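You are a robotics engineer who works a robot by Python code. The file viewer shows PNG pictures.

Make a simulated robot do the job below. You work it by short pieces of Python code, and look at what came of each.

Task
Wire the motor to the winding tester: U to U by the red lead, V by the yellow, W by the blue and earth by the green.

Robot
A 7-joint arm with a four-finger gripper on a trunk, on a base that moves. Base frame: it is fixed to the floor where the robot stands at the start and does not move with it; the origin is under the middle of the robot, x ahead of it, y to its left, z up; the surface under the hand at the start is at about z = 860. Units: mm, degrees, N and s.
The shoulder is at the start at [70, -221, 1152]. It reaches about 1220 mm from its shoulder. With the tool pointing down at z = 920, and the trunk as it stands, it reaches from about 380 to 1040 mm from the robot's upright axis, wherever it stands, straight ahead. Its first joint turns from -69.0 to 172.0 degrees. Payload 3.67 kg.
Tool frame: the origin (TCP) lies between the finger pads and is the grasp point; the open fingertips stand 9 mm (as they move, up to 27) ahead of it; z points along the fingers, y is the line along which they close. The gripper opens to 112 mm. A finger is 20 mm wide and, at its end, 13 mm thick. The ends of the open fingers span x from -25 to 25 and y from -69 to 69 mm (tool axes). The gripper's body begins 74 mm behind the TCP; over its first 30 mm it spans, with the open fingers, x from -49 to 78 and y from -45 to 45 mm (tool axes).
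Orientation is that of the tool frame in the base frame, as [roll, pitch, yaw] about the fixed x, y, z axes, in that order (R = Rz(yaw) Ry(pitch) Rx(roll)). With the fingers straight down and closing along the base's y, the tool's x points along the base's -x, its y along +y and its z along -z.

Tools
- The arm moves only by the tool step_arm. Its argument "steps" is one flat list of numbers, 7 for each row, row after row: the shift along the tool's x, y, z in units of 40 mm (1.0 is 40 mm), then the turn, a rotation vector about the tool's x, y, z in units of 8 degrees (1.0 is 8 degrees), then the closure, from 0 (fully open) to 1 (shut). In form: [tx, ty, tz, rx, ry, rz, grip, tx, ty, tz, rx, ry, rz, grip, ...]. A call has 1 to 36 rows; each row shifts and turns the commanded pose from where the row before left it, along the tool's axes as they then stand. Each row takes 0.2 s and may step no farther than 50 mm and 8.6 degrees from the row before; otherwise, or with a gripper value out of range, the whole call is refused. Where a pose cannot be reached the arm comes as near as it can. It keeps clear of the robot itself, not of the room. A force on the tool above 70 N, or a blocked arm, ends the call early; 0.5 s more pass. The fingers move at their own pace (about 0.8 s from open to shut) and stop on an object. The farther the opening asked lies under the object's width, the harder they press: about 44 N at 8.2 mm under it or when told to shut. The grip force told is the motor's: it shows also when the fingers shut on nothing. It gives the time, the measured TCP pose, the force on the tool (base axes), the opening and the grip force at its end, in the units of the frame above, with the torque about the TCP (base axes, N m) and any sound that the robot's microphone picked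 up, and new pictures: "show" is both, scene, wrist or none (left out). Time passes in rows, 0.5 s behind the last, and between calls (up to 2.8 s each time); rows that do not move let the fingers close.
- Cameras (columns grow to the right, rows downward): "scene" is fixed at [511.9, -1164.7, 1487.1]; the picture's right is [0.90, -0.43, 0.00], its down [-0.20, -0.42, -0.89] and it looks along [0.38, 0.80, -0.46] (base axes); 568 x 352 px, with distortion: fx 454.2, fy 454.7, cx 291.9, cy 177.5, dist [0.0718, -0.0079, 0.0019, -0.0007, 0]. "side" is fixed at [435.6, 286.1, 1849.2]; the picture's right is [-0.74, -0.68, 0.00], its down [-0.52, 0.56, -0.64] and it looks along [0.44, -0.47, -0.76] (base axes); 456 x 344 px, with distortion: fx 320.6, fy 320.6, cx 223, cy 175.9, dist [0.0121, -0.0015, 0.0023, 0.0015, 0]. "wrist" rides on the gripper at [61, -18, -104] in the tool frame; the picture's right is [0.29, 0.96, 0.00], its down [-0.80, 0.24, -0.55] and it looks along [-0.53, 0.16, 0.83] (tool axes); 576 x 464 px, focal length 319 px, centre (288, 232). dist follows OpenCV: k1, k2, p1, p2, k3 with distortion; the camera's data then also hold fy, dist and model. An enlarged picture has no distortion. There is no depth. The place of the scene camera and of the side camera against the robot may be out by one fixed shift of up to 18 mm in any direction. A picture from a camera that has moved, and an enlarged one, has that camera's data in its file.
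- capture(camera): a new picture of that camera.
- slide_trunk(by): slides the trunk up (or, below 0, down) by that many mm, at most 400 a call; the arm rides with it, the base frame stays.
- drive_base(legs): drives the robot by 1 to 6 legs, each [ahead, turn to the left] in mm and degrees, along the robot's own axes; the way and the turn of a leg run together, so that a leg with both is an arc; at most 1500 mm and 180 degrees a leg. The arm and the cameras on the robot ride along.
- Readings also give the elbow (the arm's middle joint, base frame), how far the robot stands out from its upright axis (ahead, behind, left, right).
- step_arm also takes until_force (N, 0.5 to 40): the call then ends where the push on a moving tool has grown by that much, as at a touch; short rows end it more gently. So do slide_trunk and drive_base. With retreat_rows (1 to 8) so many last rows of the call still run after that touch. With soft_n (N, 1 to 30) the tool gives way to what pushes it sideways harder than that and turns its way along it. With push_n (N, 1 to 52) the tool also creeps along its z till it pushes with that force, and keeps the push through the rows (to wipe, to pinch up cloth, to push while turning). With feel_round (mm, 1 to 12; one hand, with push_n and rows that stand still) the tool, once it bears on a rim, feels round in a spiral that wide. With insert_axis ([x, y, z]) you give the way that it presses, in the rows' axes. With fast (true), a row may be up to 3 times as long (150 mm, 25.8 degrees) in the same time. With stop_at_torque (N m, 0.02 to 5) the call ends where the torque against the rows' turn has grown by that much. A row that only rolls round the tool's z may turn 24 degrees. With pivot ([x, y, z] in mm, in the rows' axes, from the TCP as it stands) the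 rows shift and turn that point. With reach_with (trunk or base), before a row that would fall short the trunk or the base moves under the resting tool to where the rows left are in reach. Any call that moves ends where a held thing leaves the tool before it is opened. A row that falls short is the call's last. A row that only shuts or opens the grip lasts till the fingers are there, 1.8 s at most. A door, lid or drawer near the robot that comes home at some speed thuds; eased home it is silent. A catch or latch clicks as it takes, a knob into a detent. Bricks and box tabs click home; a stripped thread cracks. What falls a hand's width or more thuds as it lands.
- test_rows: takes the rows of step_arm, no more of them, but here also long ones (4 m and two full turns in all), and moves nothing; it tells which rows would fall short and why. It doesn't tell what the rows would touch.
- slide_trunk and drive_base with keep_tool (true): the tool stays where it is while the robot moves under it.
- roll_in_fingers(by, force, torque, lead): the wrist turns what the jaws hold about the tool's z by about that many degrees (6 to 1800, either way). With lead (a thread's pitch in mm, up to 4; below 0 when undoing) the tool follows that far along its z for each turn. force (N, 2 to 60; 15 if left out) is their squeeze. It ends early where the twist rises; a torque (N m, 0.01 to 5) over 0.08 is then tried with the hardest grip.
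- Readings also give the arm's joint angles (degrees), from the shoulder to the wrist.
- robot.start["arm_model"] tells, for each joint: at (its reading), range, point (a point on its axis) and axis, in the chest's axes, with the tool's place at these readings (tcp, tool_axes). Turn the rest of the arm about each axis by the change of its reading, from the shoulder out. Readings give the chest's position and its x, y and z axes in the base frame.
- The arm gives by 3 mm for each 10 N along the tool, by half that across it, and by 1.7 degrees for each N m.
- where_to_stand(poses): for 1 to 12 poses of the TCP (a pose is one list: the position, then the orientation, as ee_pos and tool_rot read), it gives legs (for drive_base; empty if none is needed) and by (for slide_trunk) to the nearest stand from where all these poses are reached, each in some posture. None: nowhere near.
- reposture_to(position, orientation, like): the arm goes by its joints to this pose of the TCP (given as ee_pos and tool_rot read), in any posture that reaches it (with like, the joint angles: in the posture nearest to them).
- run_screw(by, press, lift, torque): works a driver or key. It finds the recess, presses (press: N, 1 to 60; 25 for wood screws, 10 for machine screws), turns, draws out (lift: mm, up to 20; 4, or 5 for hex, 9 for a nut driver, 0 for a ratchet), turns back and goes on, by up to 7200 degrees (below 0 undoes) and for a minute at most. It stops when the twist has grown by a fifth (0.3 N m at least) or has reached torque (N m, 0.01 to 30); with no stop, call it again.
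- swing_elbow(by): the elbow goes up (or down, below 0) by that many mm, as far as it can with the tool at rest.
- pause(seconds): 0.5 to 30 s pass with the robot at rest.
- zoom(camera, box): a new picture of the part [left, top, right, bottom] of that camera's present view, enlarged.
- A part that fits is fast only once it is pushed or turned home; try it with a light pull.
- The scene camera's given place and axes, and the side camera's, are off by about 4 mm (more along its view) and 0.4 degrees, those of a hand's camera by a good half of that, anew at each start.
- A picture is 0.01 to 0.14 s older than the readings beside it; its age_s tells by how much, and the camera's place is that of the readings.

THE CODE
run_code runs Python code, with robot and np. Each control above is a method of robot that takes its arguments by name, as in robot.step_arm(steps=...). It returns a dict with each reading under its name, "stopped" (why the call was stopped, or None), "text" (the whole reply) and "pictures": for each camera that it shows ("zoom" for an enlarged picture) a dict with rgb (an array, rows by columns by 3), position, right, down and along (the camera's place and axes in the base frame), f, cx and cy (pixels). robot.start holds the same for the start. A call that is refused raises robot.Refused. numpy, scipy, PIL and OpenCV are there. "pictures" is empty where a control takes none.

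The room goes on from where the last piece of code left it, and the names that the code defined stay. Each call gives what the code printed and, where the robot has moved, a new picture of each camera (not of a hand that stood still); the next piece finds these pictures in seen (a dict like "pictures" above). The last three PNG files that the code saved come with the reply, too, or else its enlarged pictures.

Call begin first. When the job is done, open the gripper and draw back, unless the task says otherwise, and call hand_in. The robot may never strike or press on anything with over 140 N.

Request:
begin()

```text
The code runs in /workdir/runs/start0.
t: 0.0
ee_pos: [569.1, -463.0, 1241.6]
tool_rot: [-180.0, -0.1, 180.0]
wrist_force: [1.2, 0.8, 0.2]
ft_torque: [0.04, 0.0, 0.02]
grip_width: 112.0
grasp_force: 0.0
joint angles: [168.9, -2.1, -30.7, 109.8, 8.4, -61.9, -33.9]
elbow: [202.9, -222.0, 1658.5]
trunk travel left (down, up): [-600.0, 240.0]
robot x, y, heading: [-2.2, 3.8, -0.4]
stands out: [636.0, 280.0, 300.0, 541.0]
chest position: [0.3, -1.2, 1150.9]
chest axes: [[1.0, 0.0, -0.0001], [0.0, 1.0, 0.0004], [0.0001, -0.0004, 1.0]]
at 0 s; pictures: scene, wrist, side
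```

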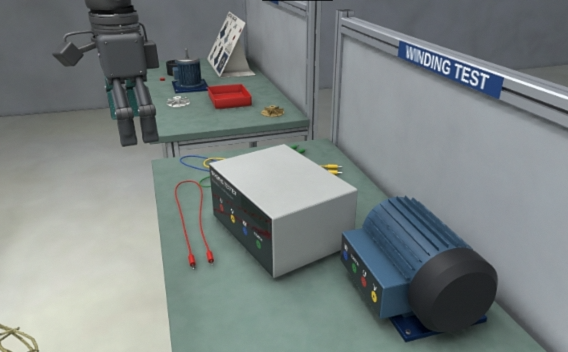

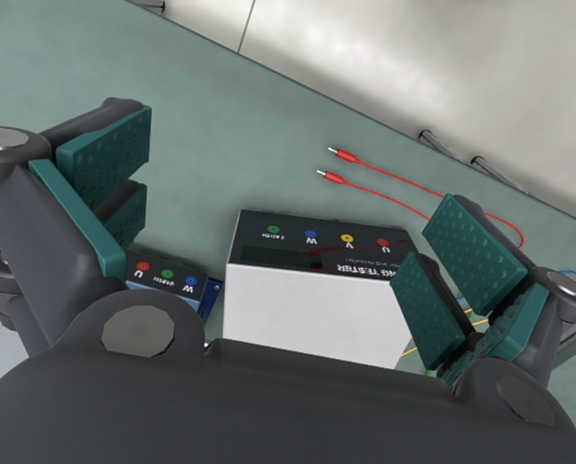

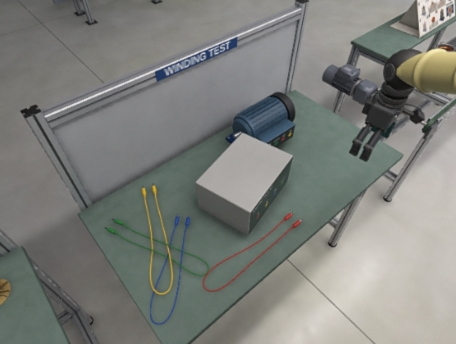

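```python
print(robot.start.keys())
print(robot.start['arm_model'])
for k,v in robot.start['pictures'].items():
    print(k,{a:(b if a!='rgb' else b.shape) for a,b in v.items()})
from PIL import Image
def save(p,name,scale=1):
    im=Image.fromarray(p['rgb'] if isinstance(p,dict) else p)
    if scale!=1: im=im.resize((int(im.width*scale),int(im.height*scale)),Image.LANCZOS)
    im.save(name)
z1=robot.zoom(camera='scene',box=[160,130,400,340])
z2=robot.zoom(camera='side',box=[90,170,320,340])
z3=robot.zoom(camera='scene',box=[320,220,420,330])
for z in (z1,z2,z3):
    print(z['text'], {a:(b if a!='rgb' else b.shape) for a,b in z['pictures']['zoom'].items()})
```

```text
dict_keys(['stopped', 'text', 't', 'ee_pos', 'tool_rot', 'wrist_force', 'ft_torque', 'grip_width', 'grasp_force', 'joint angles', 'elbow', 'trunk travel left (down, up)', 'robot x, y, heading', 'stands out', 'chest position', 'chest axes', 'pictures', 'arm_model'])
{'at': [168.89, -2.1, -30.7, 109.78, 8.44, -61.92, -33.94], 'range': [[-66.0, 170.0], [-23.0, 147.0], [-147.0, 147.0], [2.0, 144.0], [-164.0, 164.0], [-115.0, 115.0], [-172.0, 172.0]], 'point': [[69.9, -135.8, 0.1], [69.9, -221.1, 0.2], [99.9, -215.3, 153.1], [200.9, -220.5, 504.7], [330.5, -301.2, 464.4], [569.5, -462.0, 311.0], [569.5, -462.1, 256.0]], 'axis': [[0.0, -1.0, 0.0004], [0.9813, -0.0001, -0.1925], [0.1924, 0.037, 0.9806], [0.495, 0.8592, -0.1295], [0.7323, -0.4927, -0.4701], [-0.5583, -0.8297, 0.0], [0.0005, -0.0004, -1.0]], 'slides': [False, False, False, False, False, False, False], 'tcp': [569.6, -462.1, 89.5], 'tool_axes': [[-1.0, -0.0002, -0.0005], [-0.0002, 1.0, -0.0004], [0.0005, -0.0004, -1.0]]}
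scene {'position': array([  511.9, -1164.7,  1487.1]), 'right': array([ 0.9028, -0.4301,  0.    ]), 'down': array([-0.1992, -0.418 , -0.8864]), 'along': array([ 0.3812,  0.8002, -0.463 ]), 'f': 454.2, 'cx': 291.9, 'cy': 177.5, 'fy': 454.7, 'dist': array([ 0.0718, -0.0079,  0.0019, -0.0007,  0.    ]), 'model': 'radial', 'age_s': 0.085, 'rgb': (352, 568, 3)}
wrist {'position': array([ 509. , -484.5, 1344. ]), 'right': array([-2.878e-01,  9.577e-01, -3.000e-04]), 'down': array([0.7977, 0.2399, 0.5533]), 'along': array([ 0.5299,  0.1591, -0.833 ]), 'f': 319.1, 'cx': 288.0, 'cy': 232.0, 'age_s': 0.068, 'rgb': (464, 576, 3)}
side {'position': array([ 435.6,  286.1, 1849.2]), 'right': array([-0.7354, -0.6776,  0.    ]), 'down': array([-0.5183,  0.5625, -0.6441]), 'along': array([ 0.4365, -0.4737, -0.7649]), 'f': 320.6, 'cx': 223.0, 'cy': 175.9, 'fy': 320.6, 'dist': array([ 0.0121, -0.0015,  0.0023,  0.0015,  0.    ]), 'model': 'radial', 'age_s': 0.071, 'rgb': (344, 456, 3)}
1.69 times; it has an f, cx and cy of its own {'position': array([  511.9, -1164.7,  1487.1]), 'right': array([ 0.9028, -0.4301,  0.    ]), 'down': array([-0.1992, -0.418 , -0.8864]), 'along': array([ 0.3812,  0.8002, -0.463 ]), 'f': 766.3, 'cx': 303.6, 'cy': 80.0, 'age_s': 0.085, 'rgb': (351, 568, 3)}
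1.99 times; it has an f, cx and cy of its own {'position': array([ 435.6,  286.1, 1849.2]), 'right': array([-0.7354, -0.6776,  0.    ]), 'down': array([-0.5183,  0.5625, -0.6441]), 'along': array([ 0.4365, -0.4737, -0.7649]), 'f': 636.4, 'cx': 263.8, 'cy': 17.4, 'age_s': 0.071, 'rgb': (347, 456, 3)}
3.23 times; it has an f, cx and cy of its own {'position': array([  511.9, -1164.7,  1487.1]), 'right': array([ 0.9028, -0.4301,  0.    ]), 'down': array([-0.1992, -0.418 , -0.8864]), 'along': array([ 0.3812,  0.8002, -0.463 ]), 'f': 1466.1, 'cx': 33.3, 'cy': -136.0, 'age_s': 0.085, 'rgb': (351, 568, 3)}
at 0 s; pictures: 002_zoom.png, 003_zoom.png, 004_zoom.png
```

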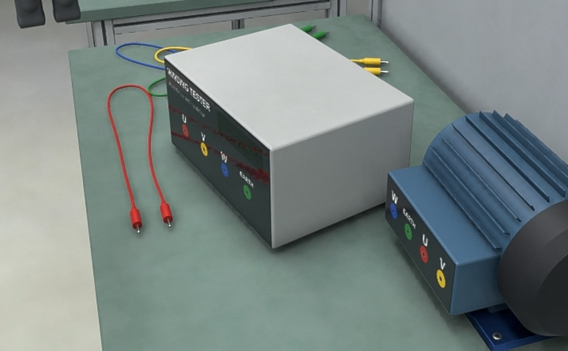

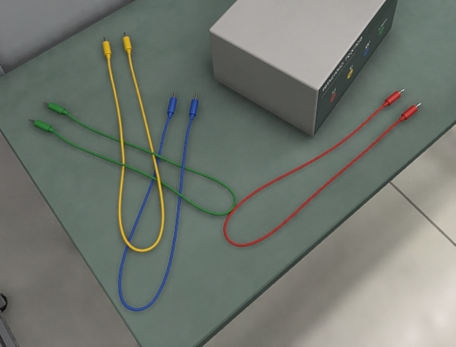

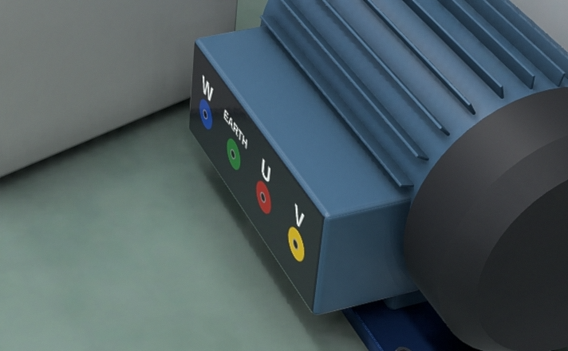

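```python
import cv2
from scipy.spatial.transform import Rotation as Rot
np.set_printoptions(precision=1,suppress=True,linewidth=150)
def ray(p,u,v):
    fy=p.get('fy',p['f'])
    if 'dist' in p:
        K=np.array([[p['f'],0,p['cx']],[0,fy,p['cy']],[0,0,1.]])
        x,y=cv2.undistortPoints(np.array([[[u,v]]],float),K,np.array(p['dist']))[0,0]
    else:
        x,y=(u-p['cx'])/p['f'],(v-p['cy'])/fy
    d=np.array(p['along'])+x*np.array(p['right'])+y*np.array(p['down'])
    return np.array(p['position'],float),d/np.linalg.norm(d)
def proj(p,X):
    d=np.array(X,float)-p['position']
    x,y,z=d@p['right'],d@p['down'],d@p['along']
    x/=z;y/=z
    if 'dist' in p:
        k1,k2,p1,p2,k3=p['dist'];r2=x*x+y*y
        s=1+k1*r2+k2*r2*r2+k3*r2**3
        x,y=x*s+2*p1*x*y+p2*(r2+2*x*x),y*s+p1*(r2+2*y*y)+2*p2*x*y
    return np.array([p['cx']+p['f']*x,p['cy']+p.get('fy',p['f'])*y])
def onz(p,u,v,z):
    o,d=ray(p,u,v);return o+d*(z-o[2])/d[2]
def tri(*obs):
    A=np.zeros((3,3));b=np.zeros(3);rs=[]
    for p,u,v in obs:
        o,d=ray(p,u,v);M=np.eye(3)-np.outer(d,d);A+=M;b+=M@o;rs.append((o,M))
    X=np.linalg.solve(A,b)
    return X,np.array([np.linalg.norm(M@(X-o)) for o,M in rs])
P0=robot.start['pictures'];S,W,D=P0['scene'],P0['wrist'],P0['side']
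Z1,Z2,Z3=[z['pictures']['zoom'] for z in (z1,z2,z3)]
for n,a,b in [('tU',(185,131),(383,243)),('tV',(204,149),(347,238)),('tW',(224,170),(311,233)),('tE',(248,192),(273,230)),('red1',(136,216),(345,155)),('red2',(166,212),(333,177)),
  ('mW',(394,210),(190,281)),('mE',(409,232),(167,274)),('mU',(424,254),(142,266)),('ttopR',(271,151),(226,264)),('tbotR',(273,249),(241,210))]:
    print(n,*tri((Z1,*a),(W,*b)))
print(tri((Z1,136,216),(Z2,408,113),(W,345,155)))
print(tri((Z1,166,212),(Z2,393,98),(W,333,177)))
for n,a in dict(y1=(107,48),y2=(127,44),b1=(172,105),b2=(194,107),g1=(57,108),g2=(43,126),r1=(408,113),r2=(393,98)).items():
    print(n,onz(Z2,*a,866))
for a in [(153,160),(170,350),(340,140),(540,350)]:print(onz(S,*a,860))
for a in [(80,213),(165,344),(400,155),(295,92)]:print(onz(D,*a,860))
```

```text
tU [ 760.8 -244.3  913.3] [1.9 1.9]
tV [ 767.7 -306.5  916.3] [2.6 2.6]
tW [ 774.9 -366.2  916.5] [2.4 2.4]
tE [ 785.  -426.9  918.4] [1.8 1.8]
red1 [ 654.6 -350.1  869.3] [5. 5.]
red2 [ 694.5 -353.5  865.4] [3.9 3.9]
mW [ 929.1 -539.9  921.4] [1.1 1.1]
mE [ 924.9 -580.8  919.9] [0.5 0.5]
mU [ 917.4 -622.8  921.9] [0.9 0.9]
ttopR [ 794.  -485.7 1012. ] [0.5 0.5]
tbotR [ 793.6 -483.5  867.7] [1.5 1.5]
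(array([ 657.2, -341.8,  858.4]), array([6.5, 3.2, 6.9]))
(array([ 696.1, -348.4,  858.6]), array([5. , 2.4, 4.6]))
y1 [1167.9  -59.4  866. ]
y2 [1147.  -92.  866.]
b1 [978.4 -57.8 866. ]
b2 [946.  -81.8 866. ]
g1 [1126.2   87.   866. ]
g2 [1113.5  125.8  866. ]
r1 [ 654.7 -333.2  866. ]
r2 [ 692.9 -341.1  866. ]
[679.6 219.5 860. ]
[ 566.2 -565.8  860. ]
[1305.   104.4  860. ]
[1137.6 -832.4  860. ]
[1266.3  159.9  860. ]
[704.6 233.5 860. ]
[ 527.  -921.9  860. ]
[1111.2 -995.9  860. ]
at 0 s; pictures: none, as the robot has not moved
```

```python
ST={'r':robot.start}
def Rm(rpy): return Rot.from_euler('xyz',rpy,degrees=True).as_matrix()
def rpy(R): return Rot.from_matrix(R).as_euler('xyz',degrees=True)
def upd(r):
    if 'ee_pos' in r: ST['r']=r
    return r
def pose():
    r=ST['r'];return np.array(r['ee_pos'],float),Rm(r['tool_rot'])
def brief(r):
    print('t',r['t'],'pos',r['ee_pos'],'rot',r['tool_rot'],'F',r['wrist_force'],'T',r['ft_torque'],'w',r['grip_width'],'gf',r['grasp_force'],'stop',r['stopped'],'J',r['joint angles'])
def zoomc(cam,c,w):
    p=P0[cam];H,Wd=p['rgb'].shape[:2];h=w*H/Wd
    l=min(max(c[0]-w/2,0),Wd-w);t=min(max(c[1]-h/2,0),H-h)
    return robot.zoom(camera=cam,box=[int(round(l)),int(round(t)),int(round(l+w)),int(round(t+h))])['pictures']['zoom']
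def zoomX(cam,X,w):
    p=P0[cam] if cam!='wrist' else robot.capture(camera='wrist')['pictures']['wrist']
    return zoomc(cam,proj(p,X),w)
r=upd(robot.step_arm(steps=[0,0,0,0,0,0,0.9]*2));print(r['text'])
a=zoomX('scene',pose()[0]+[0,0,50],240)
b=zoomc('side',(165,258),80)
c=zoomc('side',(195,270),80)
```

```text
t: 1.1
ee_pos: [569.2, -462.9, 1241.6]
tool_rot: [179.9, -0.1, 180.0]
wrist_force: [-0.3, 0.3, 0.5]
mean force: [-0.07, -0.09, 0.13]
ft_torque: [0.03, -0.01, 0.02]
grip_width: 10.7
grasp_force: 0.1
joint angles: [168.9, -2.0, -30.7, 109.7, 8.5, -62.0, -33.9]
elbow: [200.2, -220.4, 1656.0]
joints allow a turn about the tool's z of: [60.0, -140.0]
trunk travel left (down, up): [-600.0, 240.0]
robot x, y, heading: [-2.2, 3.8, -0.4]
stands out: [636.0, 280.0, 300.0, 528.0]
chest position: [0.3, -1.1, 1150.9]
chest axes: [[1.0, 0.0, -0.0001], [0.0, 1.0, 0.0003], [0.0001, -0.0003, 1.0]]
at 1 s; pictures: scene, wrist, side, 006_zoom.png, 007_zoom.png, 008_zoom.png
```

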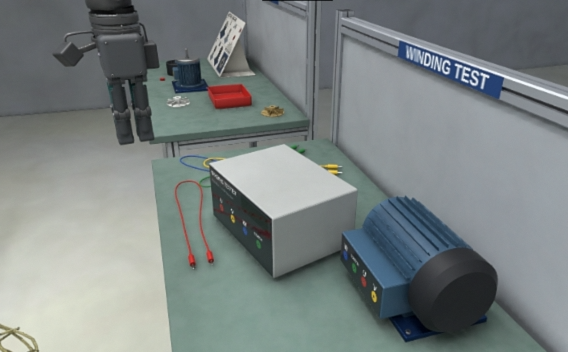

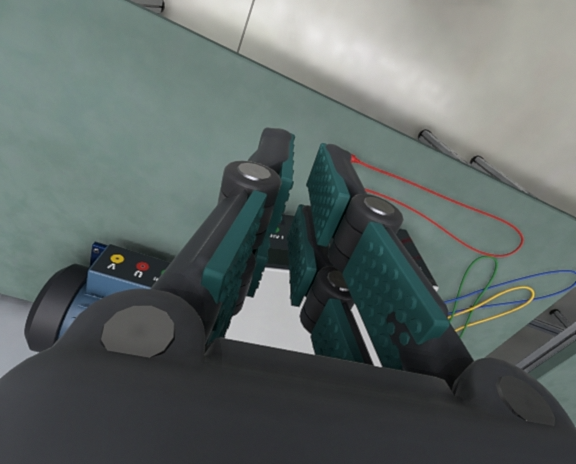

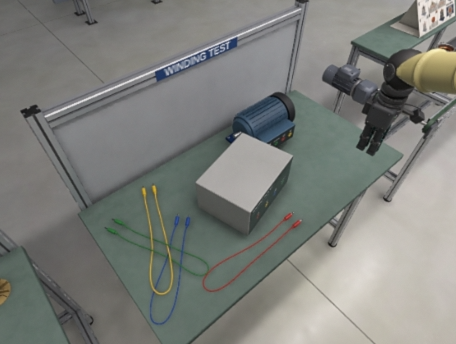

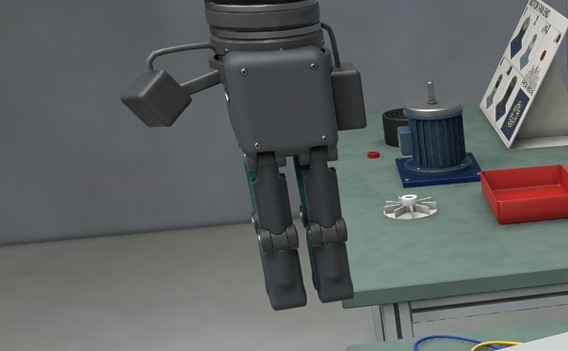

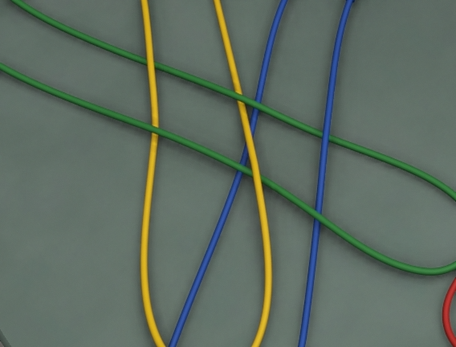

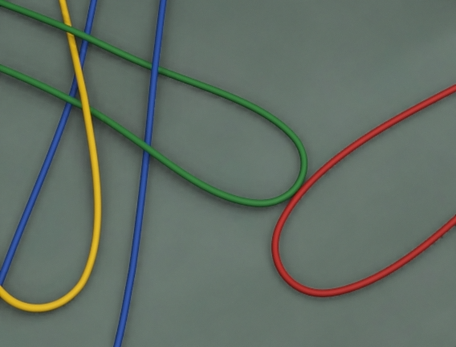

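```python
from scipy.spatial.transform import Slerp
def toolR(head,tilt=0):
    # head: direction (deg, base) in which tool -x points; tilt: fingers lean toward that direction
    return Rot.from_euler('z',head,degrees=True).as_matrix()@Rot.from_euler('y',-tilt,degrees=True).as_matrix()@np.diag([-1.,1,-1])
G={'g':0.9}
def rows_to(way,g=None,step=40,astep=8,start=None):
    p0,R0=start if start is not None else pose()
    g=G['g'] if g is None else g
    rows=[]
    for p1,R1 in way:
        p1=p0 if p1 is None else np.array(p1,float);R1=R0 if R1 is None else R1
        rv=Rot.from_matrix(R0.T@R1).as_rotvec()
        n=int(max(1,np.ceil(np.linalg.norm(p1-p0)/step),np.ceil(np.degrees(np.linalg.norm(rv))/astep)))
        Rp=R0
        for i in range(n):
            rows.append(list(Rp.T@(p1-p0)/n/40)+list(np.degrees(rv)/n/8)+[g])
            Rp=Rp@Rot.from_rotvec(rv/n).as_matrix()
        p0,R0=p1,R1
    return rows
def flat(rows): return [float(x) for r in rows for x in r]
def go(way,g=None,step=40,astep=8,quiet=False,**kw):
    if g is not None:G['g']=g
    rows=rows_to(way,step=step,astep=astep)
    while rows:
        r=upd(robot.step_arm(steps=flat(rows[:36]),**kw));rows=rows[36:]
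        if r['stopped'] or 'short' in r['text']: print(r['text']);break
    if not quiet: brief(r)
    return r
def mv(p,R=None,**kw): return go([(p,R)],**kw)
def test(way):
    rows=rows_to(way,step=150,astep=30)
    print(robot.test_rows(steps=flat(rows))['text'])
def cap(cam='wrist'): return robot.capture(camera=cam)['pictures'][cam]
print(rpy(toolR(0)),toolR(0,15))
test([([680,-340,1050],toolR(-95)),([680,-340,885],None)])
test([([680,-340,1050],toolR(-95,12)),([680,-340,885],None),([680,-340,980],None),([680,-250,980],toolR(7,12)),([730,-250,940],None)])
test([([880,-660,1100],toolR(-8,12)),([880,-660,940],None)])
test([([1160,-60,1100],toolR(-30,12)),([1160,-60,885],None)])
test([([960,-60,1100],toolR(-50,12)),([960,-60,885],None)])
# finger shape
p,R=pose()
for x in (-25,-5,5,25):
    print(x,[proj(a,p+R@np.array([x,-12,z])) for z in (0,27)])
```

```text
[180.   0. 180.] [[-1.   0.   0.3]
 [ 0.   1.   0. ]
 [-0.3  0.  -1. ]]
every row is in reach
would fall short: row 2 (row 2: the arm would meet the robot's body; short by 9.0 mm and 3.0 degrees; another posture of the arm reaches the last pose; with reach_with the robot looks for a place from which the rows are in reach)
every row is in reach
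would fall short: row 5, 6, 7 (row 5: the arm is stretched; short by 93.0 mm and 4.0 degrees; no clear posture reaches the last pose from here; it does with the base 200.0 mm ahead and 0.0 to the left; with reach_with the robot looks for a place from which the rows are in reach)
every row is in reach
-25 [array([334., 252.]), array([340., 291.])]
-5 [array([301.7, 256.7]), array([308.3, 296.1])]
5 [array([285.2, 259.1]), array([292.2, 298.7])]
25 [array([251.8, 264. ]), array([259.5, 303.9])]
at 1 s; pictures: scene, wrist, side
```

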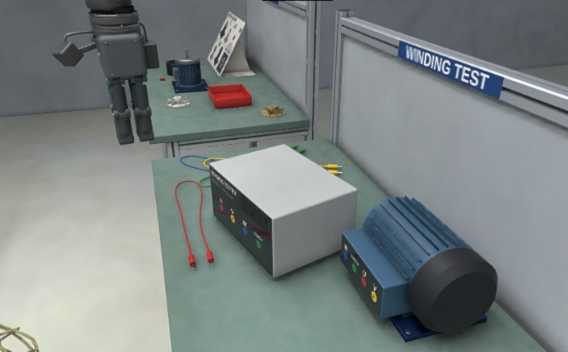

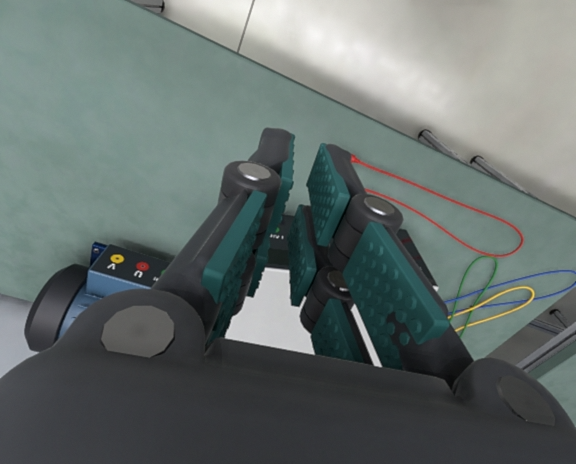

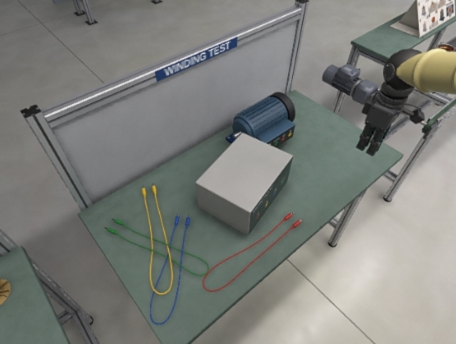

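```python
V={}
mv([740,-600,1090],toolR(-8,10),g=0.0)
mv([800,-610,1000],toolR(-8,15));V['m1']=cap();save(V['m1'],'m1.png',2)
mv([760,-690,1020],toolR(20,15));V['m2']=cap();save(V['m2'],'m2.png',2)
mv([650,-600,1060],toolR(10,15))
mv([650,-400,1020],toolR(7,15));V['t1']=cap();save(V['t1'],'t1.png',2)
```

```text
t 3.0 pos [740.2, -603.5, 1089.5] rot [179.8, 10.0, 171.9] F [-0.3, -0.2, 0.1] T [0.02, -0.03, 0.04] w 111.9 gf 0.1 stop None J [146.6, 11.8, -31.4, 91.3, 17.2, -46.3, -34.8]
t 4.2 pos [800.3, -609.2, 1001.3] rot [-179.7, 15.0, 172.2] F [0.3, 0.6, 0.5] T [-0.04, 0.0, 0.0] w 111.9 gf 0.0 stop None J [138.1, 15.7, -26.5, 87.2, 20.3, -36.4, -36.2]
t 5.6 pos [762.2, -689.4, 1020.9] rot [-179.9, 15.3, -160.0] F [1.3, -0.3, -0.1] T [-0.02, -0.01, -0.03] w 111.9 gf 0.2 stop None J [143.5, 29.8, -23.6, 81.4, 7.6, -45.1, -62.2]
t 6.9 pos [647.9, -598.2, 1059.6] rot [-180.0, 15.1, -169.9] F [1.2, -0.1, -0.3] T [-0.01, 0.03, -0.01] w 111.9 gf 0.1 stop None J [157.8, 19.7, -30.7, 106.3, 11.3, -34.6, -54.9]
t 9.0 pos [650.9, -399.4, 1018.5] rot [179.8, 14.7, -172.9] F [-0.1, -0.1, -0.5] T [0.01, 0.02, 0.02] w 111.9 gf 0.1 stop None J [155.8, 7.4, -18.3, 120.3, 20.1, -22.6, -44.4]
at 9 s; pictures: scene, wrist, side, m1.png, m2.png, t1.png
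```

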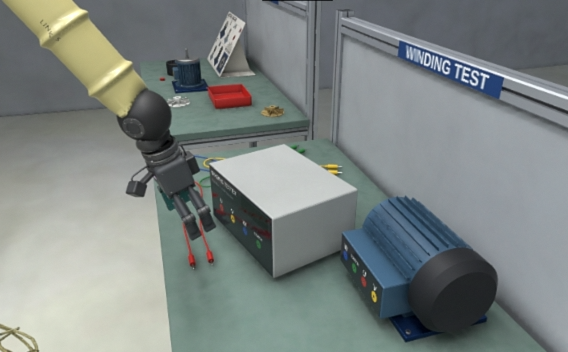

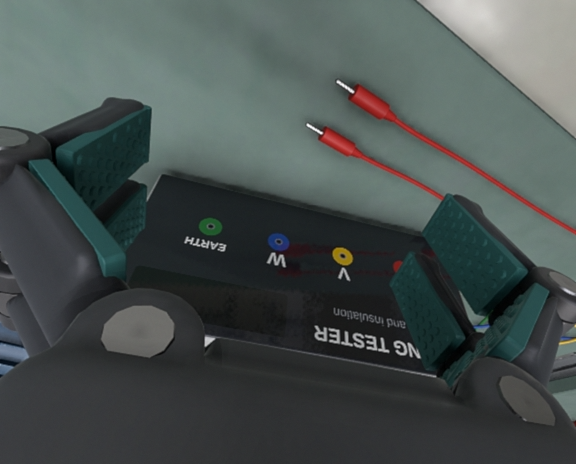

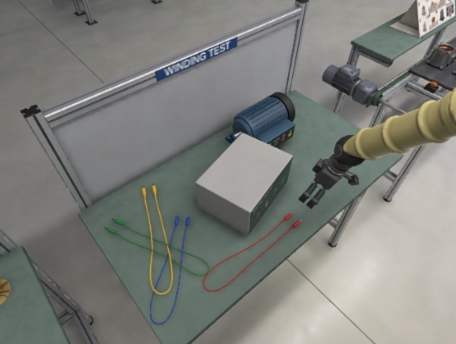

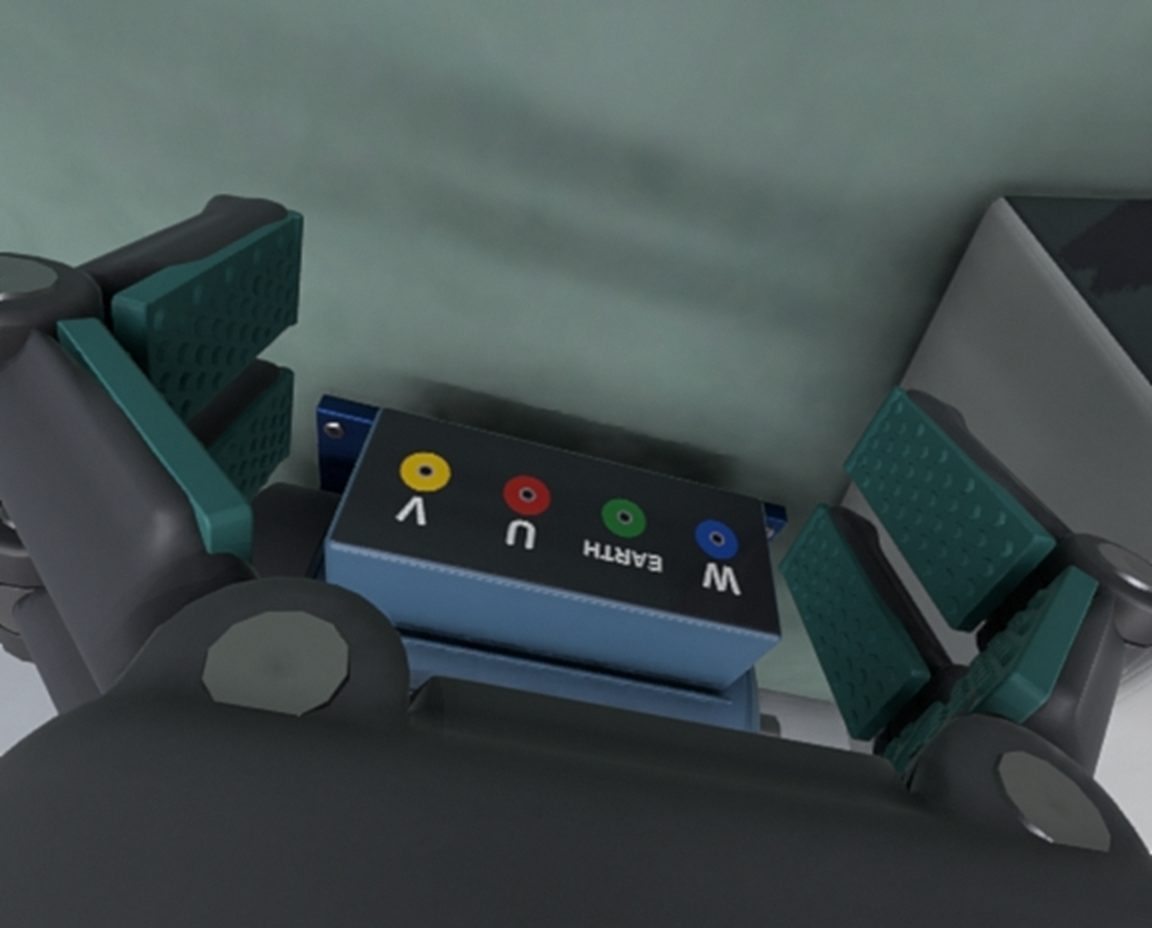

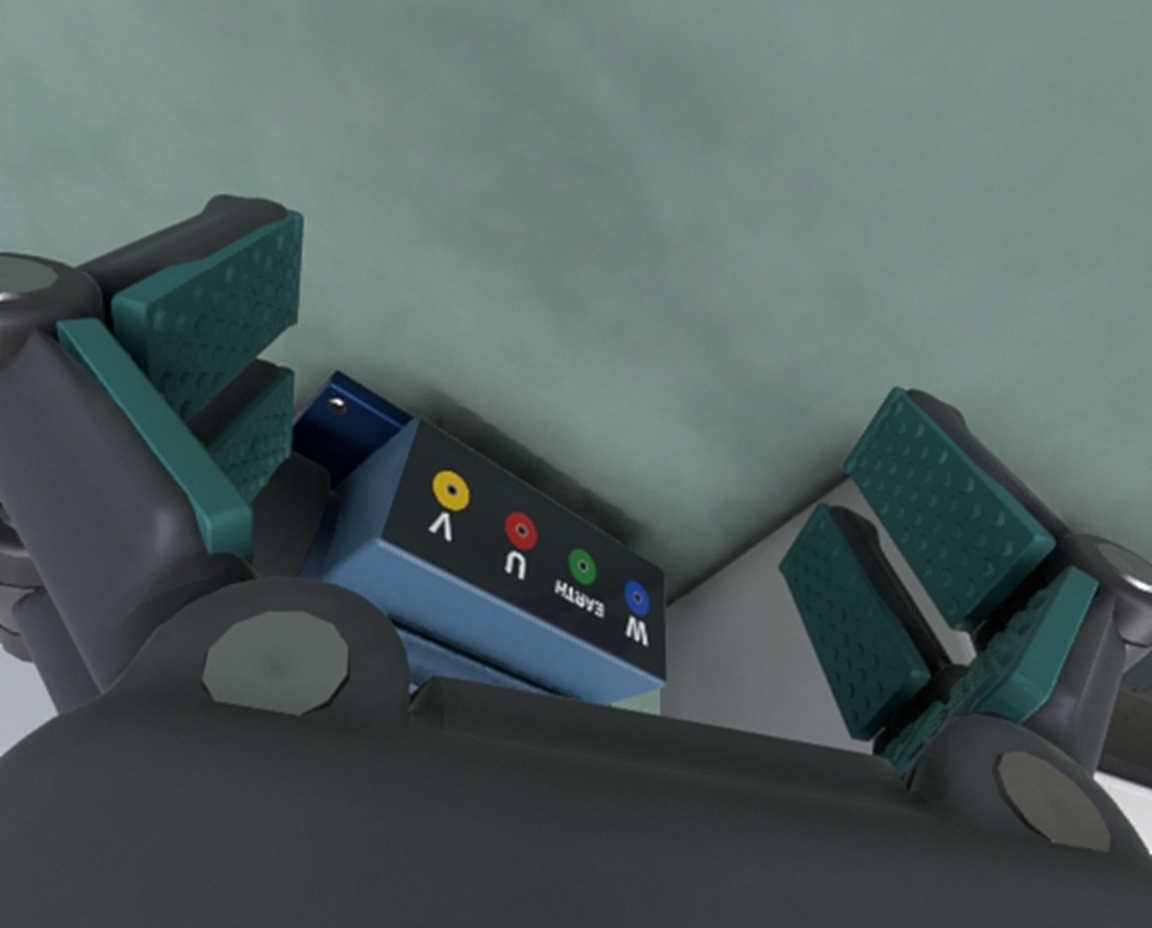

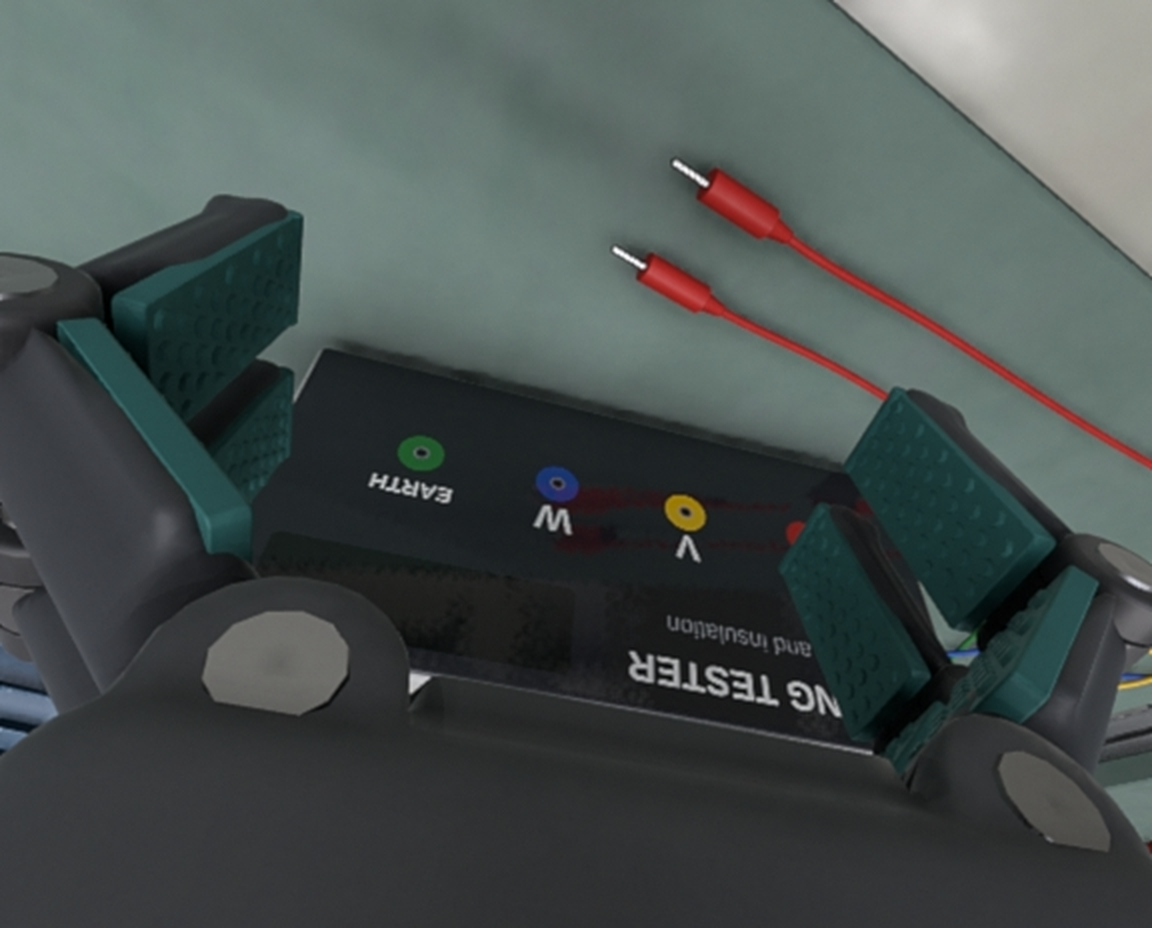

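```python
mv([660,-250,1000],toolR(-15,15));V['t2']=cap();save(V['t2'],'t2.png',2)
mv([690,-340,970],toolR(7,10));V['t3']=cap();save(V['t3'],'t3.png',2)
mv([660,-340,1020],toolR(7,5))
mv([660,-350,1020],toolR(-70,0));V['t4']=cap();save(V['t4'],'t4.png',2)
```

```text
t 10.4 pos [660.0, -253.5, 1001.1] rot [-179.8, 15.0, 164.8] F [-0.1, -1.5, -0.4] T [0.04, -0.01, -0.04] w 111.9 gf 0.1 stop None J [153.5, -12.5, -9.9, 123.5, 36.4, -20.2, -19.4]
t 12.2 pos [691.3, -338.7, 967.9] rot [179.8, 9.9, -173.0] F [-1.1, 0.5, 0.7] T [-0.01, 0.02, -0.02] w 111.9 gf 0.0 stop None J [147.5, 1.4, -13.6, 115.6, 23.0, -24.6, -39.1]
t 13.9 pos [658.1, -338.8, 1021.5] rot [-179.8, 5.6, -173.0] F [-1.2, -0.5, 0.3] T [-0.03, -0.04, 0.02] w 111.9 gf 0.0 stop None J [152.5, -3.2, -16.6, 117.1, 22.0, -33.7, -38.1]
t 16.4 pos [659.5, -348.2, 1021.2] rot [-179.5, -0.1, 109.9] F [0.7, 0.6, 0.3] T [0.03, -0.05, 0.01] w 111.9 gf 0.1 stop None J [146.1, -13.5, -26.2, 113.3, 35.5, -45.8, 27.4]
at 16 s; pictures: scene, wrist, side, t2.png, t3.png, t4.png
```

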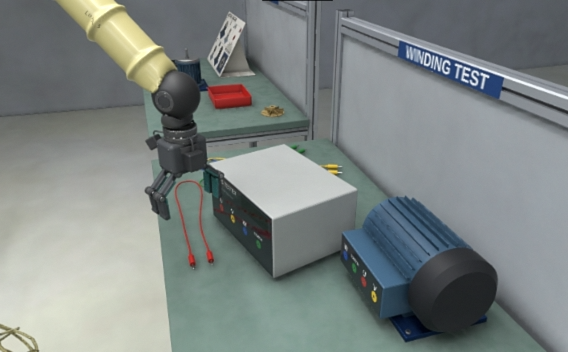

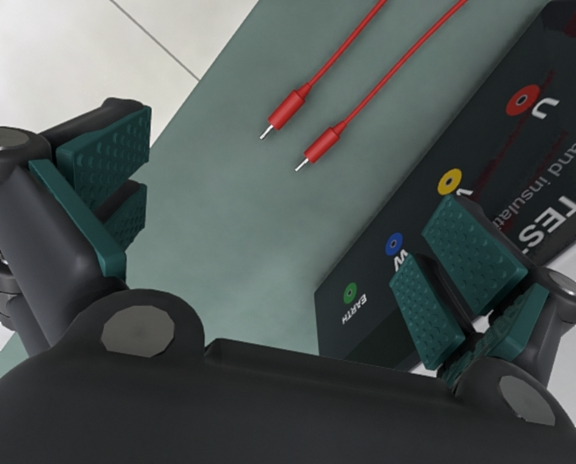

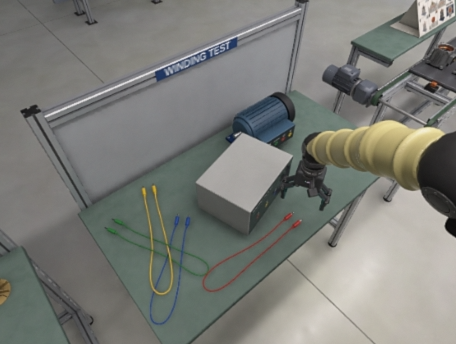

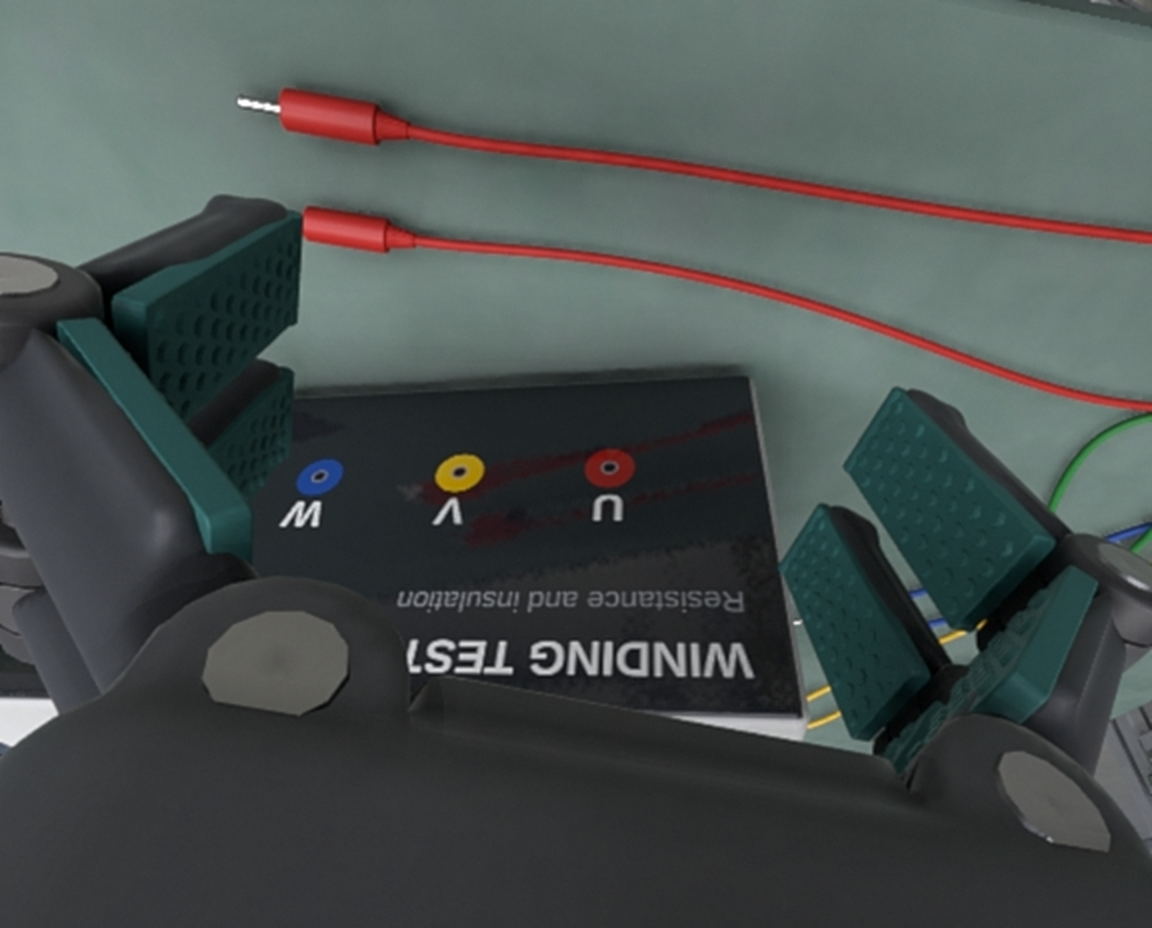

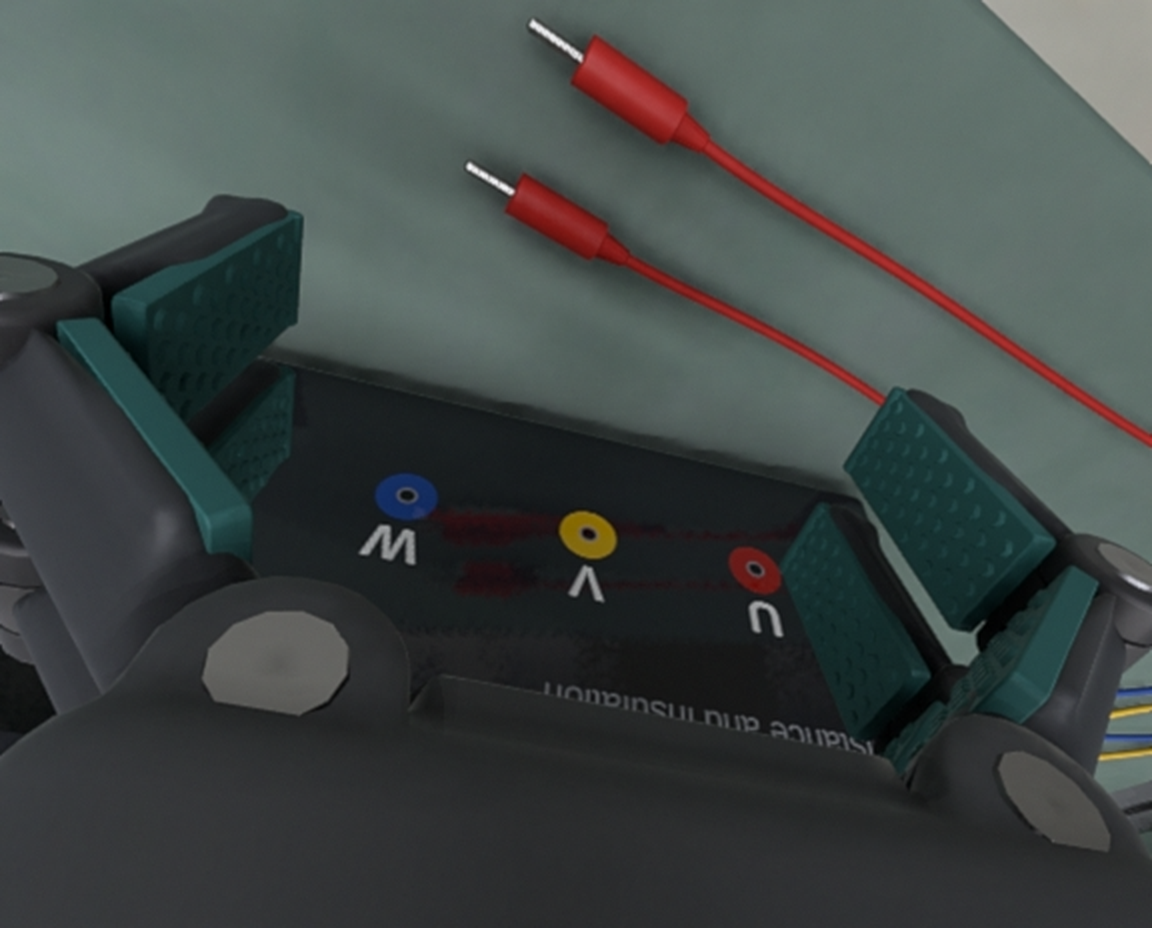

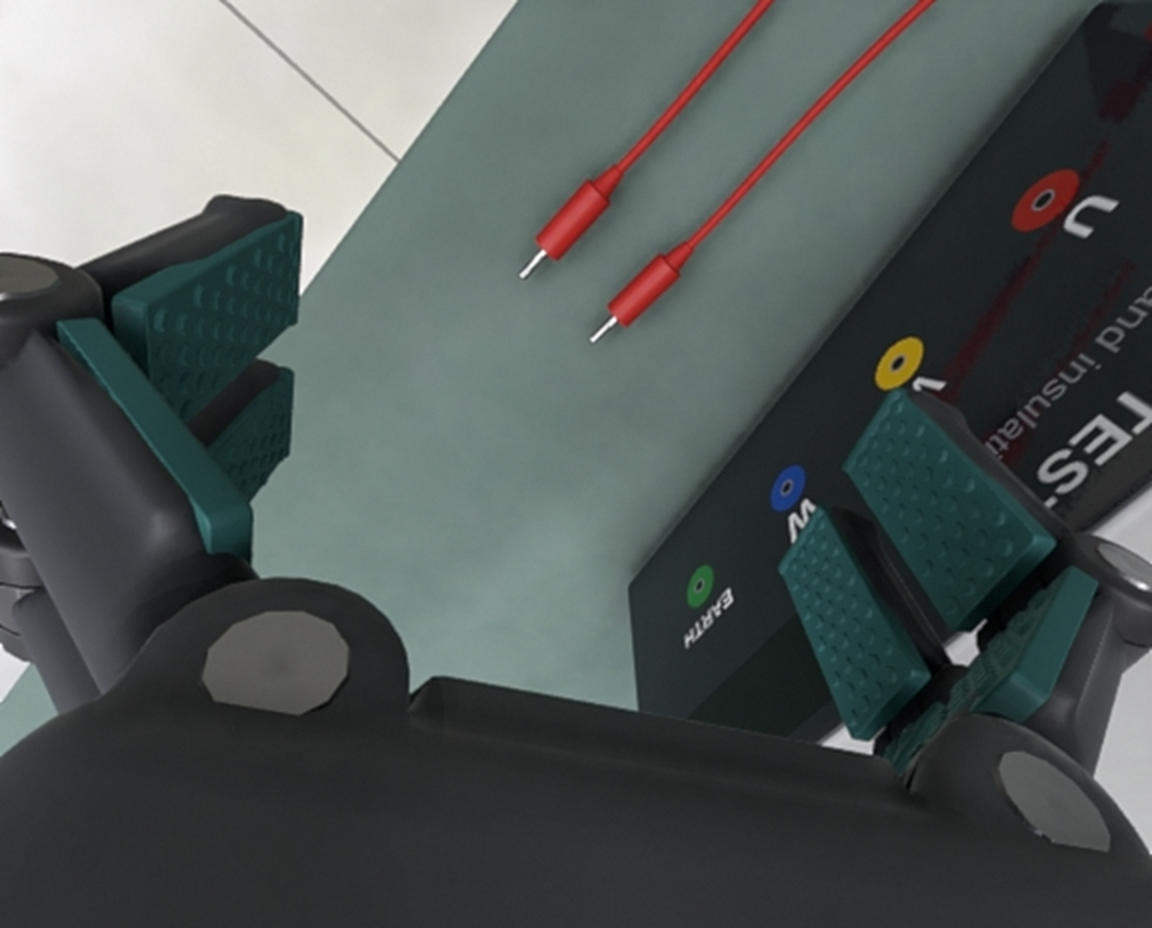

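```python
from scipy.optimize import least_squares
OBS={'m1':dict(mV=(426,471),mU=(527,494),mE=(624,517),mW=(717,538)),
'm2':dict(mV=(451,490),mU=(521,530),mE=(583,566),mW=(637,597)),
't1':dict(tE=(421,453),tW=(557,483),tV=(685,512),r1t=(674,162),r2t=(613,250),r1b=(790,240),r2b=(722,311)),
't2':dict(tW=(319,476),tV=(459,472),tU=(609,468),r1t=(238,102),r1b=(409,131),r2b=(413,241)),
't3':dict(tW=(407,495),tV=(588,534),tU=(755,569),r1t=(530,22),r2t=(467,165),r1b=(706,146),r2b=(627,258)),
't4':dict(tU=(1044,200),tV=(898,363),tW=(787,488),tE=(700,585),r1t=(521,277),r2t=(591,341),r1b=(619,169),r2b=(691,245))}
def corr(p,c):
    A=np.array([p['right'],p['down'],p['along']]).T
    q=dict(p);q['position']=np.array(p['position'])+A@c[:3]
    B=A@Rot.from_rotvec(np.radians(c[3:])).as_matrix()
    q['right'],q['down'],q['along']=B.T
    return q
def bundle(OBS):
    names=sorted({n for o in OBS.values() for n in o});vs=list(OBS)
    X0={n:tri(*[(V[k],o[n][0]/2,o[n][1]/2) for k,o in OBS.items() if n in o]) for n in names}
    def res(x):
        c=x[:6];out=list(c[:3]/1.5)+list(c[3:]/0.17)
        for j,k in enumerate(vs):
            e=x[6+3*len(names)+6*j:][:6];out+=list(e[:3]/0.4)+list(e[3:]/0.12)
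            q=corr(V[k],c+e)
            for n,uv in OBS[k].items():
                i=names.index(n);out+=list((proj(q,x[6+3*i:9+3*i])-np.array(uv)/2)/0.4)
        return np.array(out)
    s=least_squares(res,np.r_[np.zeros(6),np.concatenate([X0[n][0] for n in names]),np.zeros(6*len(vs))])
    X={n:s.x[6+3*i:9+3*i] for i,n in enumerate(names)}
    for n in names:print(n,X[n],X0[n][0],X0[n][1])
    print('cam',np.round(s.x[:6],2).tolist(),'rms',np.sqrt(np.mean(s.fun**2)))
    return X,s.x[:6]
X,CC=bundle(OBS)
for a,b in [('tU','tE'),('mW','mV'),('r1b','r1t'),('r2b','r2t')]:
    d=X[b]-X[a];print(a,b,np.linalg.norm(d),np.degrees(np.arctan2(d[1],d[0])))
q=corr(V['t3'],CC)
for uv in [(584,60),(680,121),(596,36),(572,82),(517,194),(601,241),(527,175),(507,212)]:print(onz(q,uv[0]/2,uv[1]/2,X['r1t'][2]))
```

```text
mE [ 923.3 -578.7  922.8] [ 923.  -578.   922.7] [0.4 0.4]
mU [ 919.  -620.1  922.1] [ 918.8 -619.4  921.9] [0.3 0.3]
mV [ 914.7 -661.6  921.8] [ 914.6 -660.8  921.6] [0.2 0.2]
mW [ 929.2 -536.9  921.9] [ 928.8 -536.3  921.7] [0.3 0.3]
r1b [ 656.4 -321.   869.6] [ 656.6 -320.6  869.6] [0.2 0.6 0.7 0.3]
r1t [ 649.6 -375.6  869.7] [ 649.9 -375.   869.9] [0.3 0.7 0.9 0.3]
r2b [ 695.3 -326.1  869.2] [ 695.6 -325.6  869.1] [0.4 0.9 1.1 0.7]
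r2t [ 688.6 -380.2  870.6] [ 688.6 -379.7  870.5] [0.4 0.6 0.2]
tE [ 780.5 -424.1  922.8] [ 780.5 -423.2  922.9] [0.3 0.3]
tU [ 754.6 -248.   923.1] [ 755.1 -247.4  922.7] [1.2 1.1 0.4]
tV [ 763.1 -306.9  923.1] [ 763.3 -306.2  922.9] [0.3 1.  0.7 0.3]
tW [ 771.7 -365.6  923. ] [ 771.8 -364.9  923. ] [0.2 0.9 0.8 0.3]
cam [-0.75, -0.37, -0.39, -0.07, 0.01, 0.07] rms 0.4423773633385916
tU tE 177.93497214874765 -81.62526965672131
mW mV 125.55672206817788 -96.6364528693792
r1b r1t 55.018564533823344 -97.0526093360691
r2b r2t 54.56951689063223 -97.01388357198464
[ 651.1 -360.7  869.7]
[ 653.4 -331.2  869.7]
[ 645.1 -360.   869.7]
[ 656.9 -361.5  869.7]
[ 690.1 -364.8  869.7]
[ 692.6 -336.4  869.7]
[ 683.8 -364.   869.7]
[ 696.3 -365.7  869.7]
at 16 s; pictures: none, as the robot has not moved
```

```python
def hv(h): return np.array([np.cos(np.radians(h)),np.sin(np.radians(h)),0])
def onplane(p,u,v,P,n):
    o,d=ray(p,u,v);return o+d*((P-o)@n)/(d@n)
HT,HM=8.4,-6.6
for k,uv in [('t2',(800,716)),('t2',(750,378)),('t1',(870,752)),('t1',(325,349))]:
    print(onplane(corr(V[k],CC),uv[0]/2,uv[1]/2,X['tV'],hv(HT)))
for k,uv in [('m1',(328,543)),('m1',(780,637)),('m1',(382,408))]:
    print(onplane(corr(V[k],CC),uv[0]/2,uv[1]/2,X['mU'],hv(HM)))
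UP=np.array([0,0,1.])
def fine(p,R,n=2,tol=0.6,**kw):
    for i in range(n+1):
        rows=rows_to([(p,R)],step=25)+[[0]*6+[G['g']]]
        r=upd(robot.step_arm(steps=flat(rows),**kw))
        if r['stopped']:print(r['text']);break
        q,Q=pose()
        if np.linalg.norm(q-p)<tol and np.degrees(Rot.from_matrix(Q.T@R).magnitude())<0.4:break
    brief(r);return r
TIPX=-48  # pin tip in tool x when gripped
h=-97;tip=X['r2t'];pg=tip+hv(h)*TIPX
mv([pg[0],pg[1],960],toolR(h),g=0.76)
fine(np.array([pg[0],pg[1],915]),toolR(h))
V['a']=cap();save(V['a'],'a.png',2)
a=zoomX('scene',pose()[0]-[0,0,10],110)
```

```text
[ 746.2 -192.8 1017.1]
[ 746.  -191.3  877. ]
[ 753.2 -239.8 1016.2]
[ 788.5 -479.   875. ]
[ 911.4 -686.2  963.7]
[ 931.3 -513.8  963.6]
[ 911.3 -686.8  894.2]
t 17.7 pos [695.7, -334.4, 959.4] rot [179.8, -0.2, 83.1] F [0.1, -0.1, -0.5] T [0.03, -0.03, 0.0] w 27.3 gf 0.0 stop None J [139.9, -12.1, -23.4, 109.9, 37.9, -41.3, 55.2]
t 20.2 pos [694.9, -332.0, 914.3] rot [179.9, 0.2, 83.1] F [-0.2, -0.7, 0.4] T [0.01, -0.01, 0.0] w 27.3 gf 0.1 stop None J [136.5, -11.0, -22.0, 109.9, 39.0, -37.3, 54.6]
at 20 s; pictures: scene, wrist, side, a.png
```

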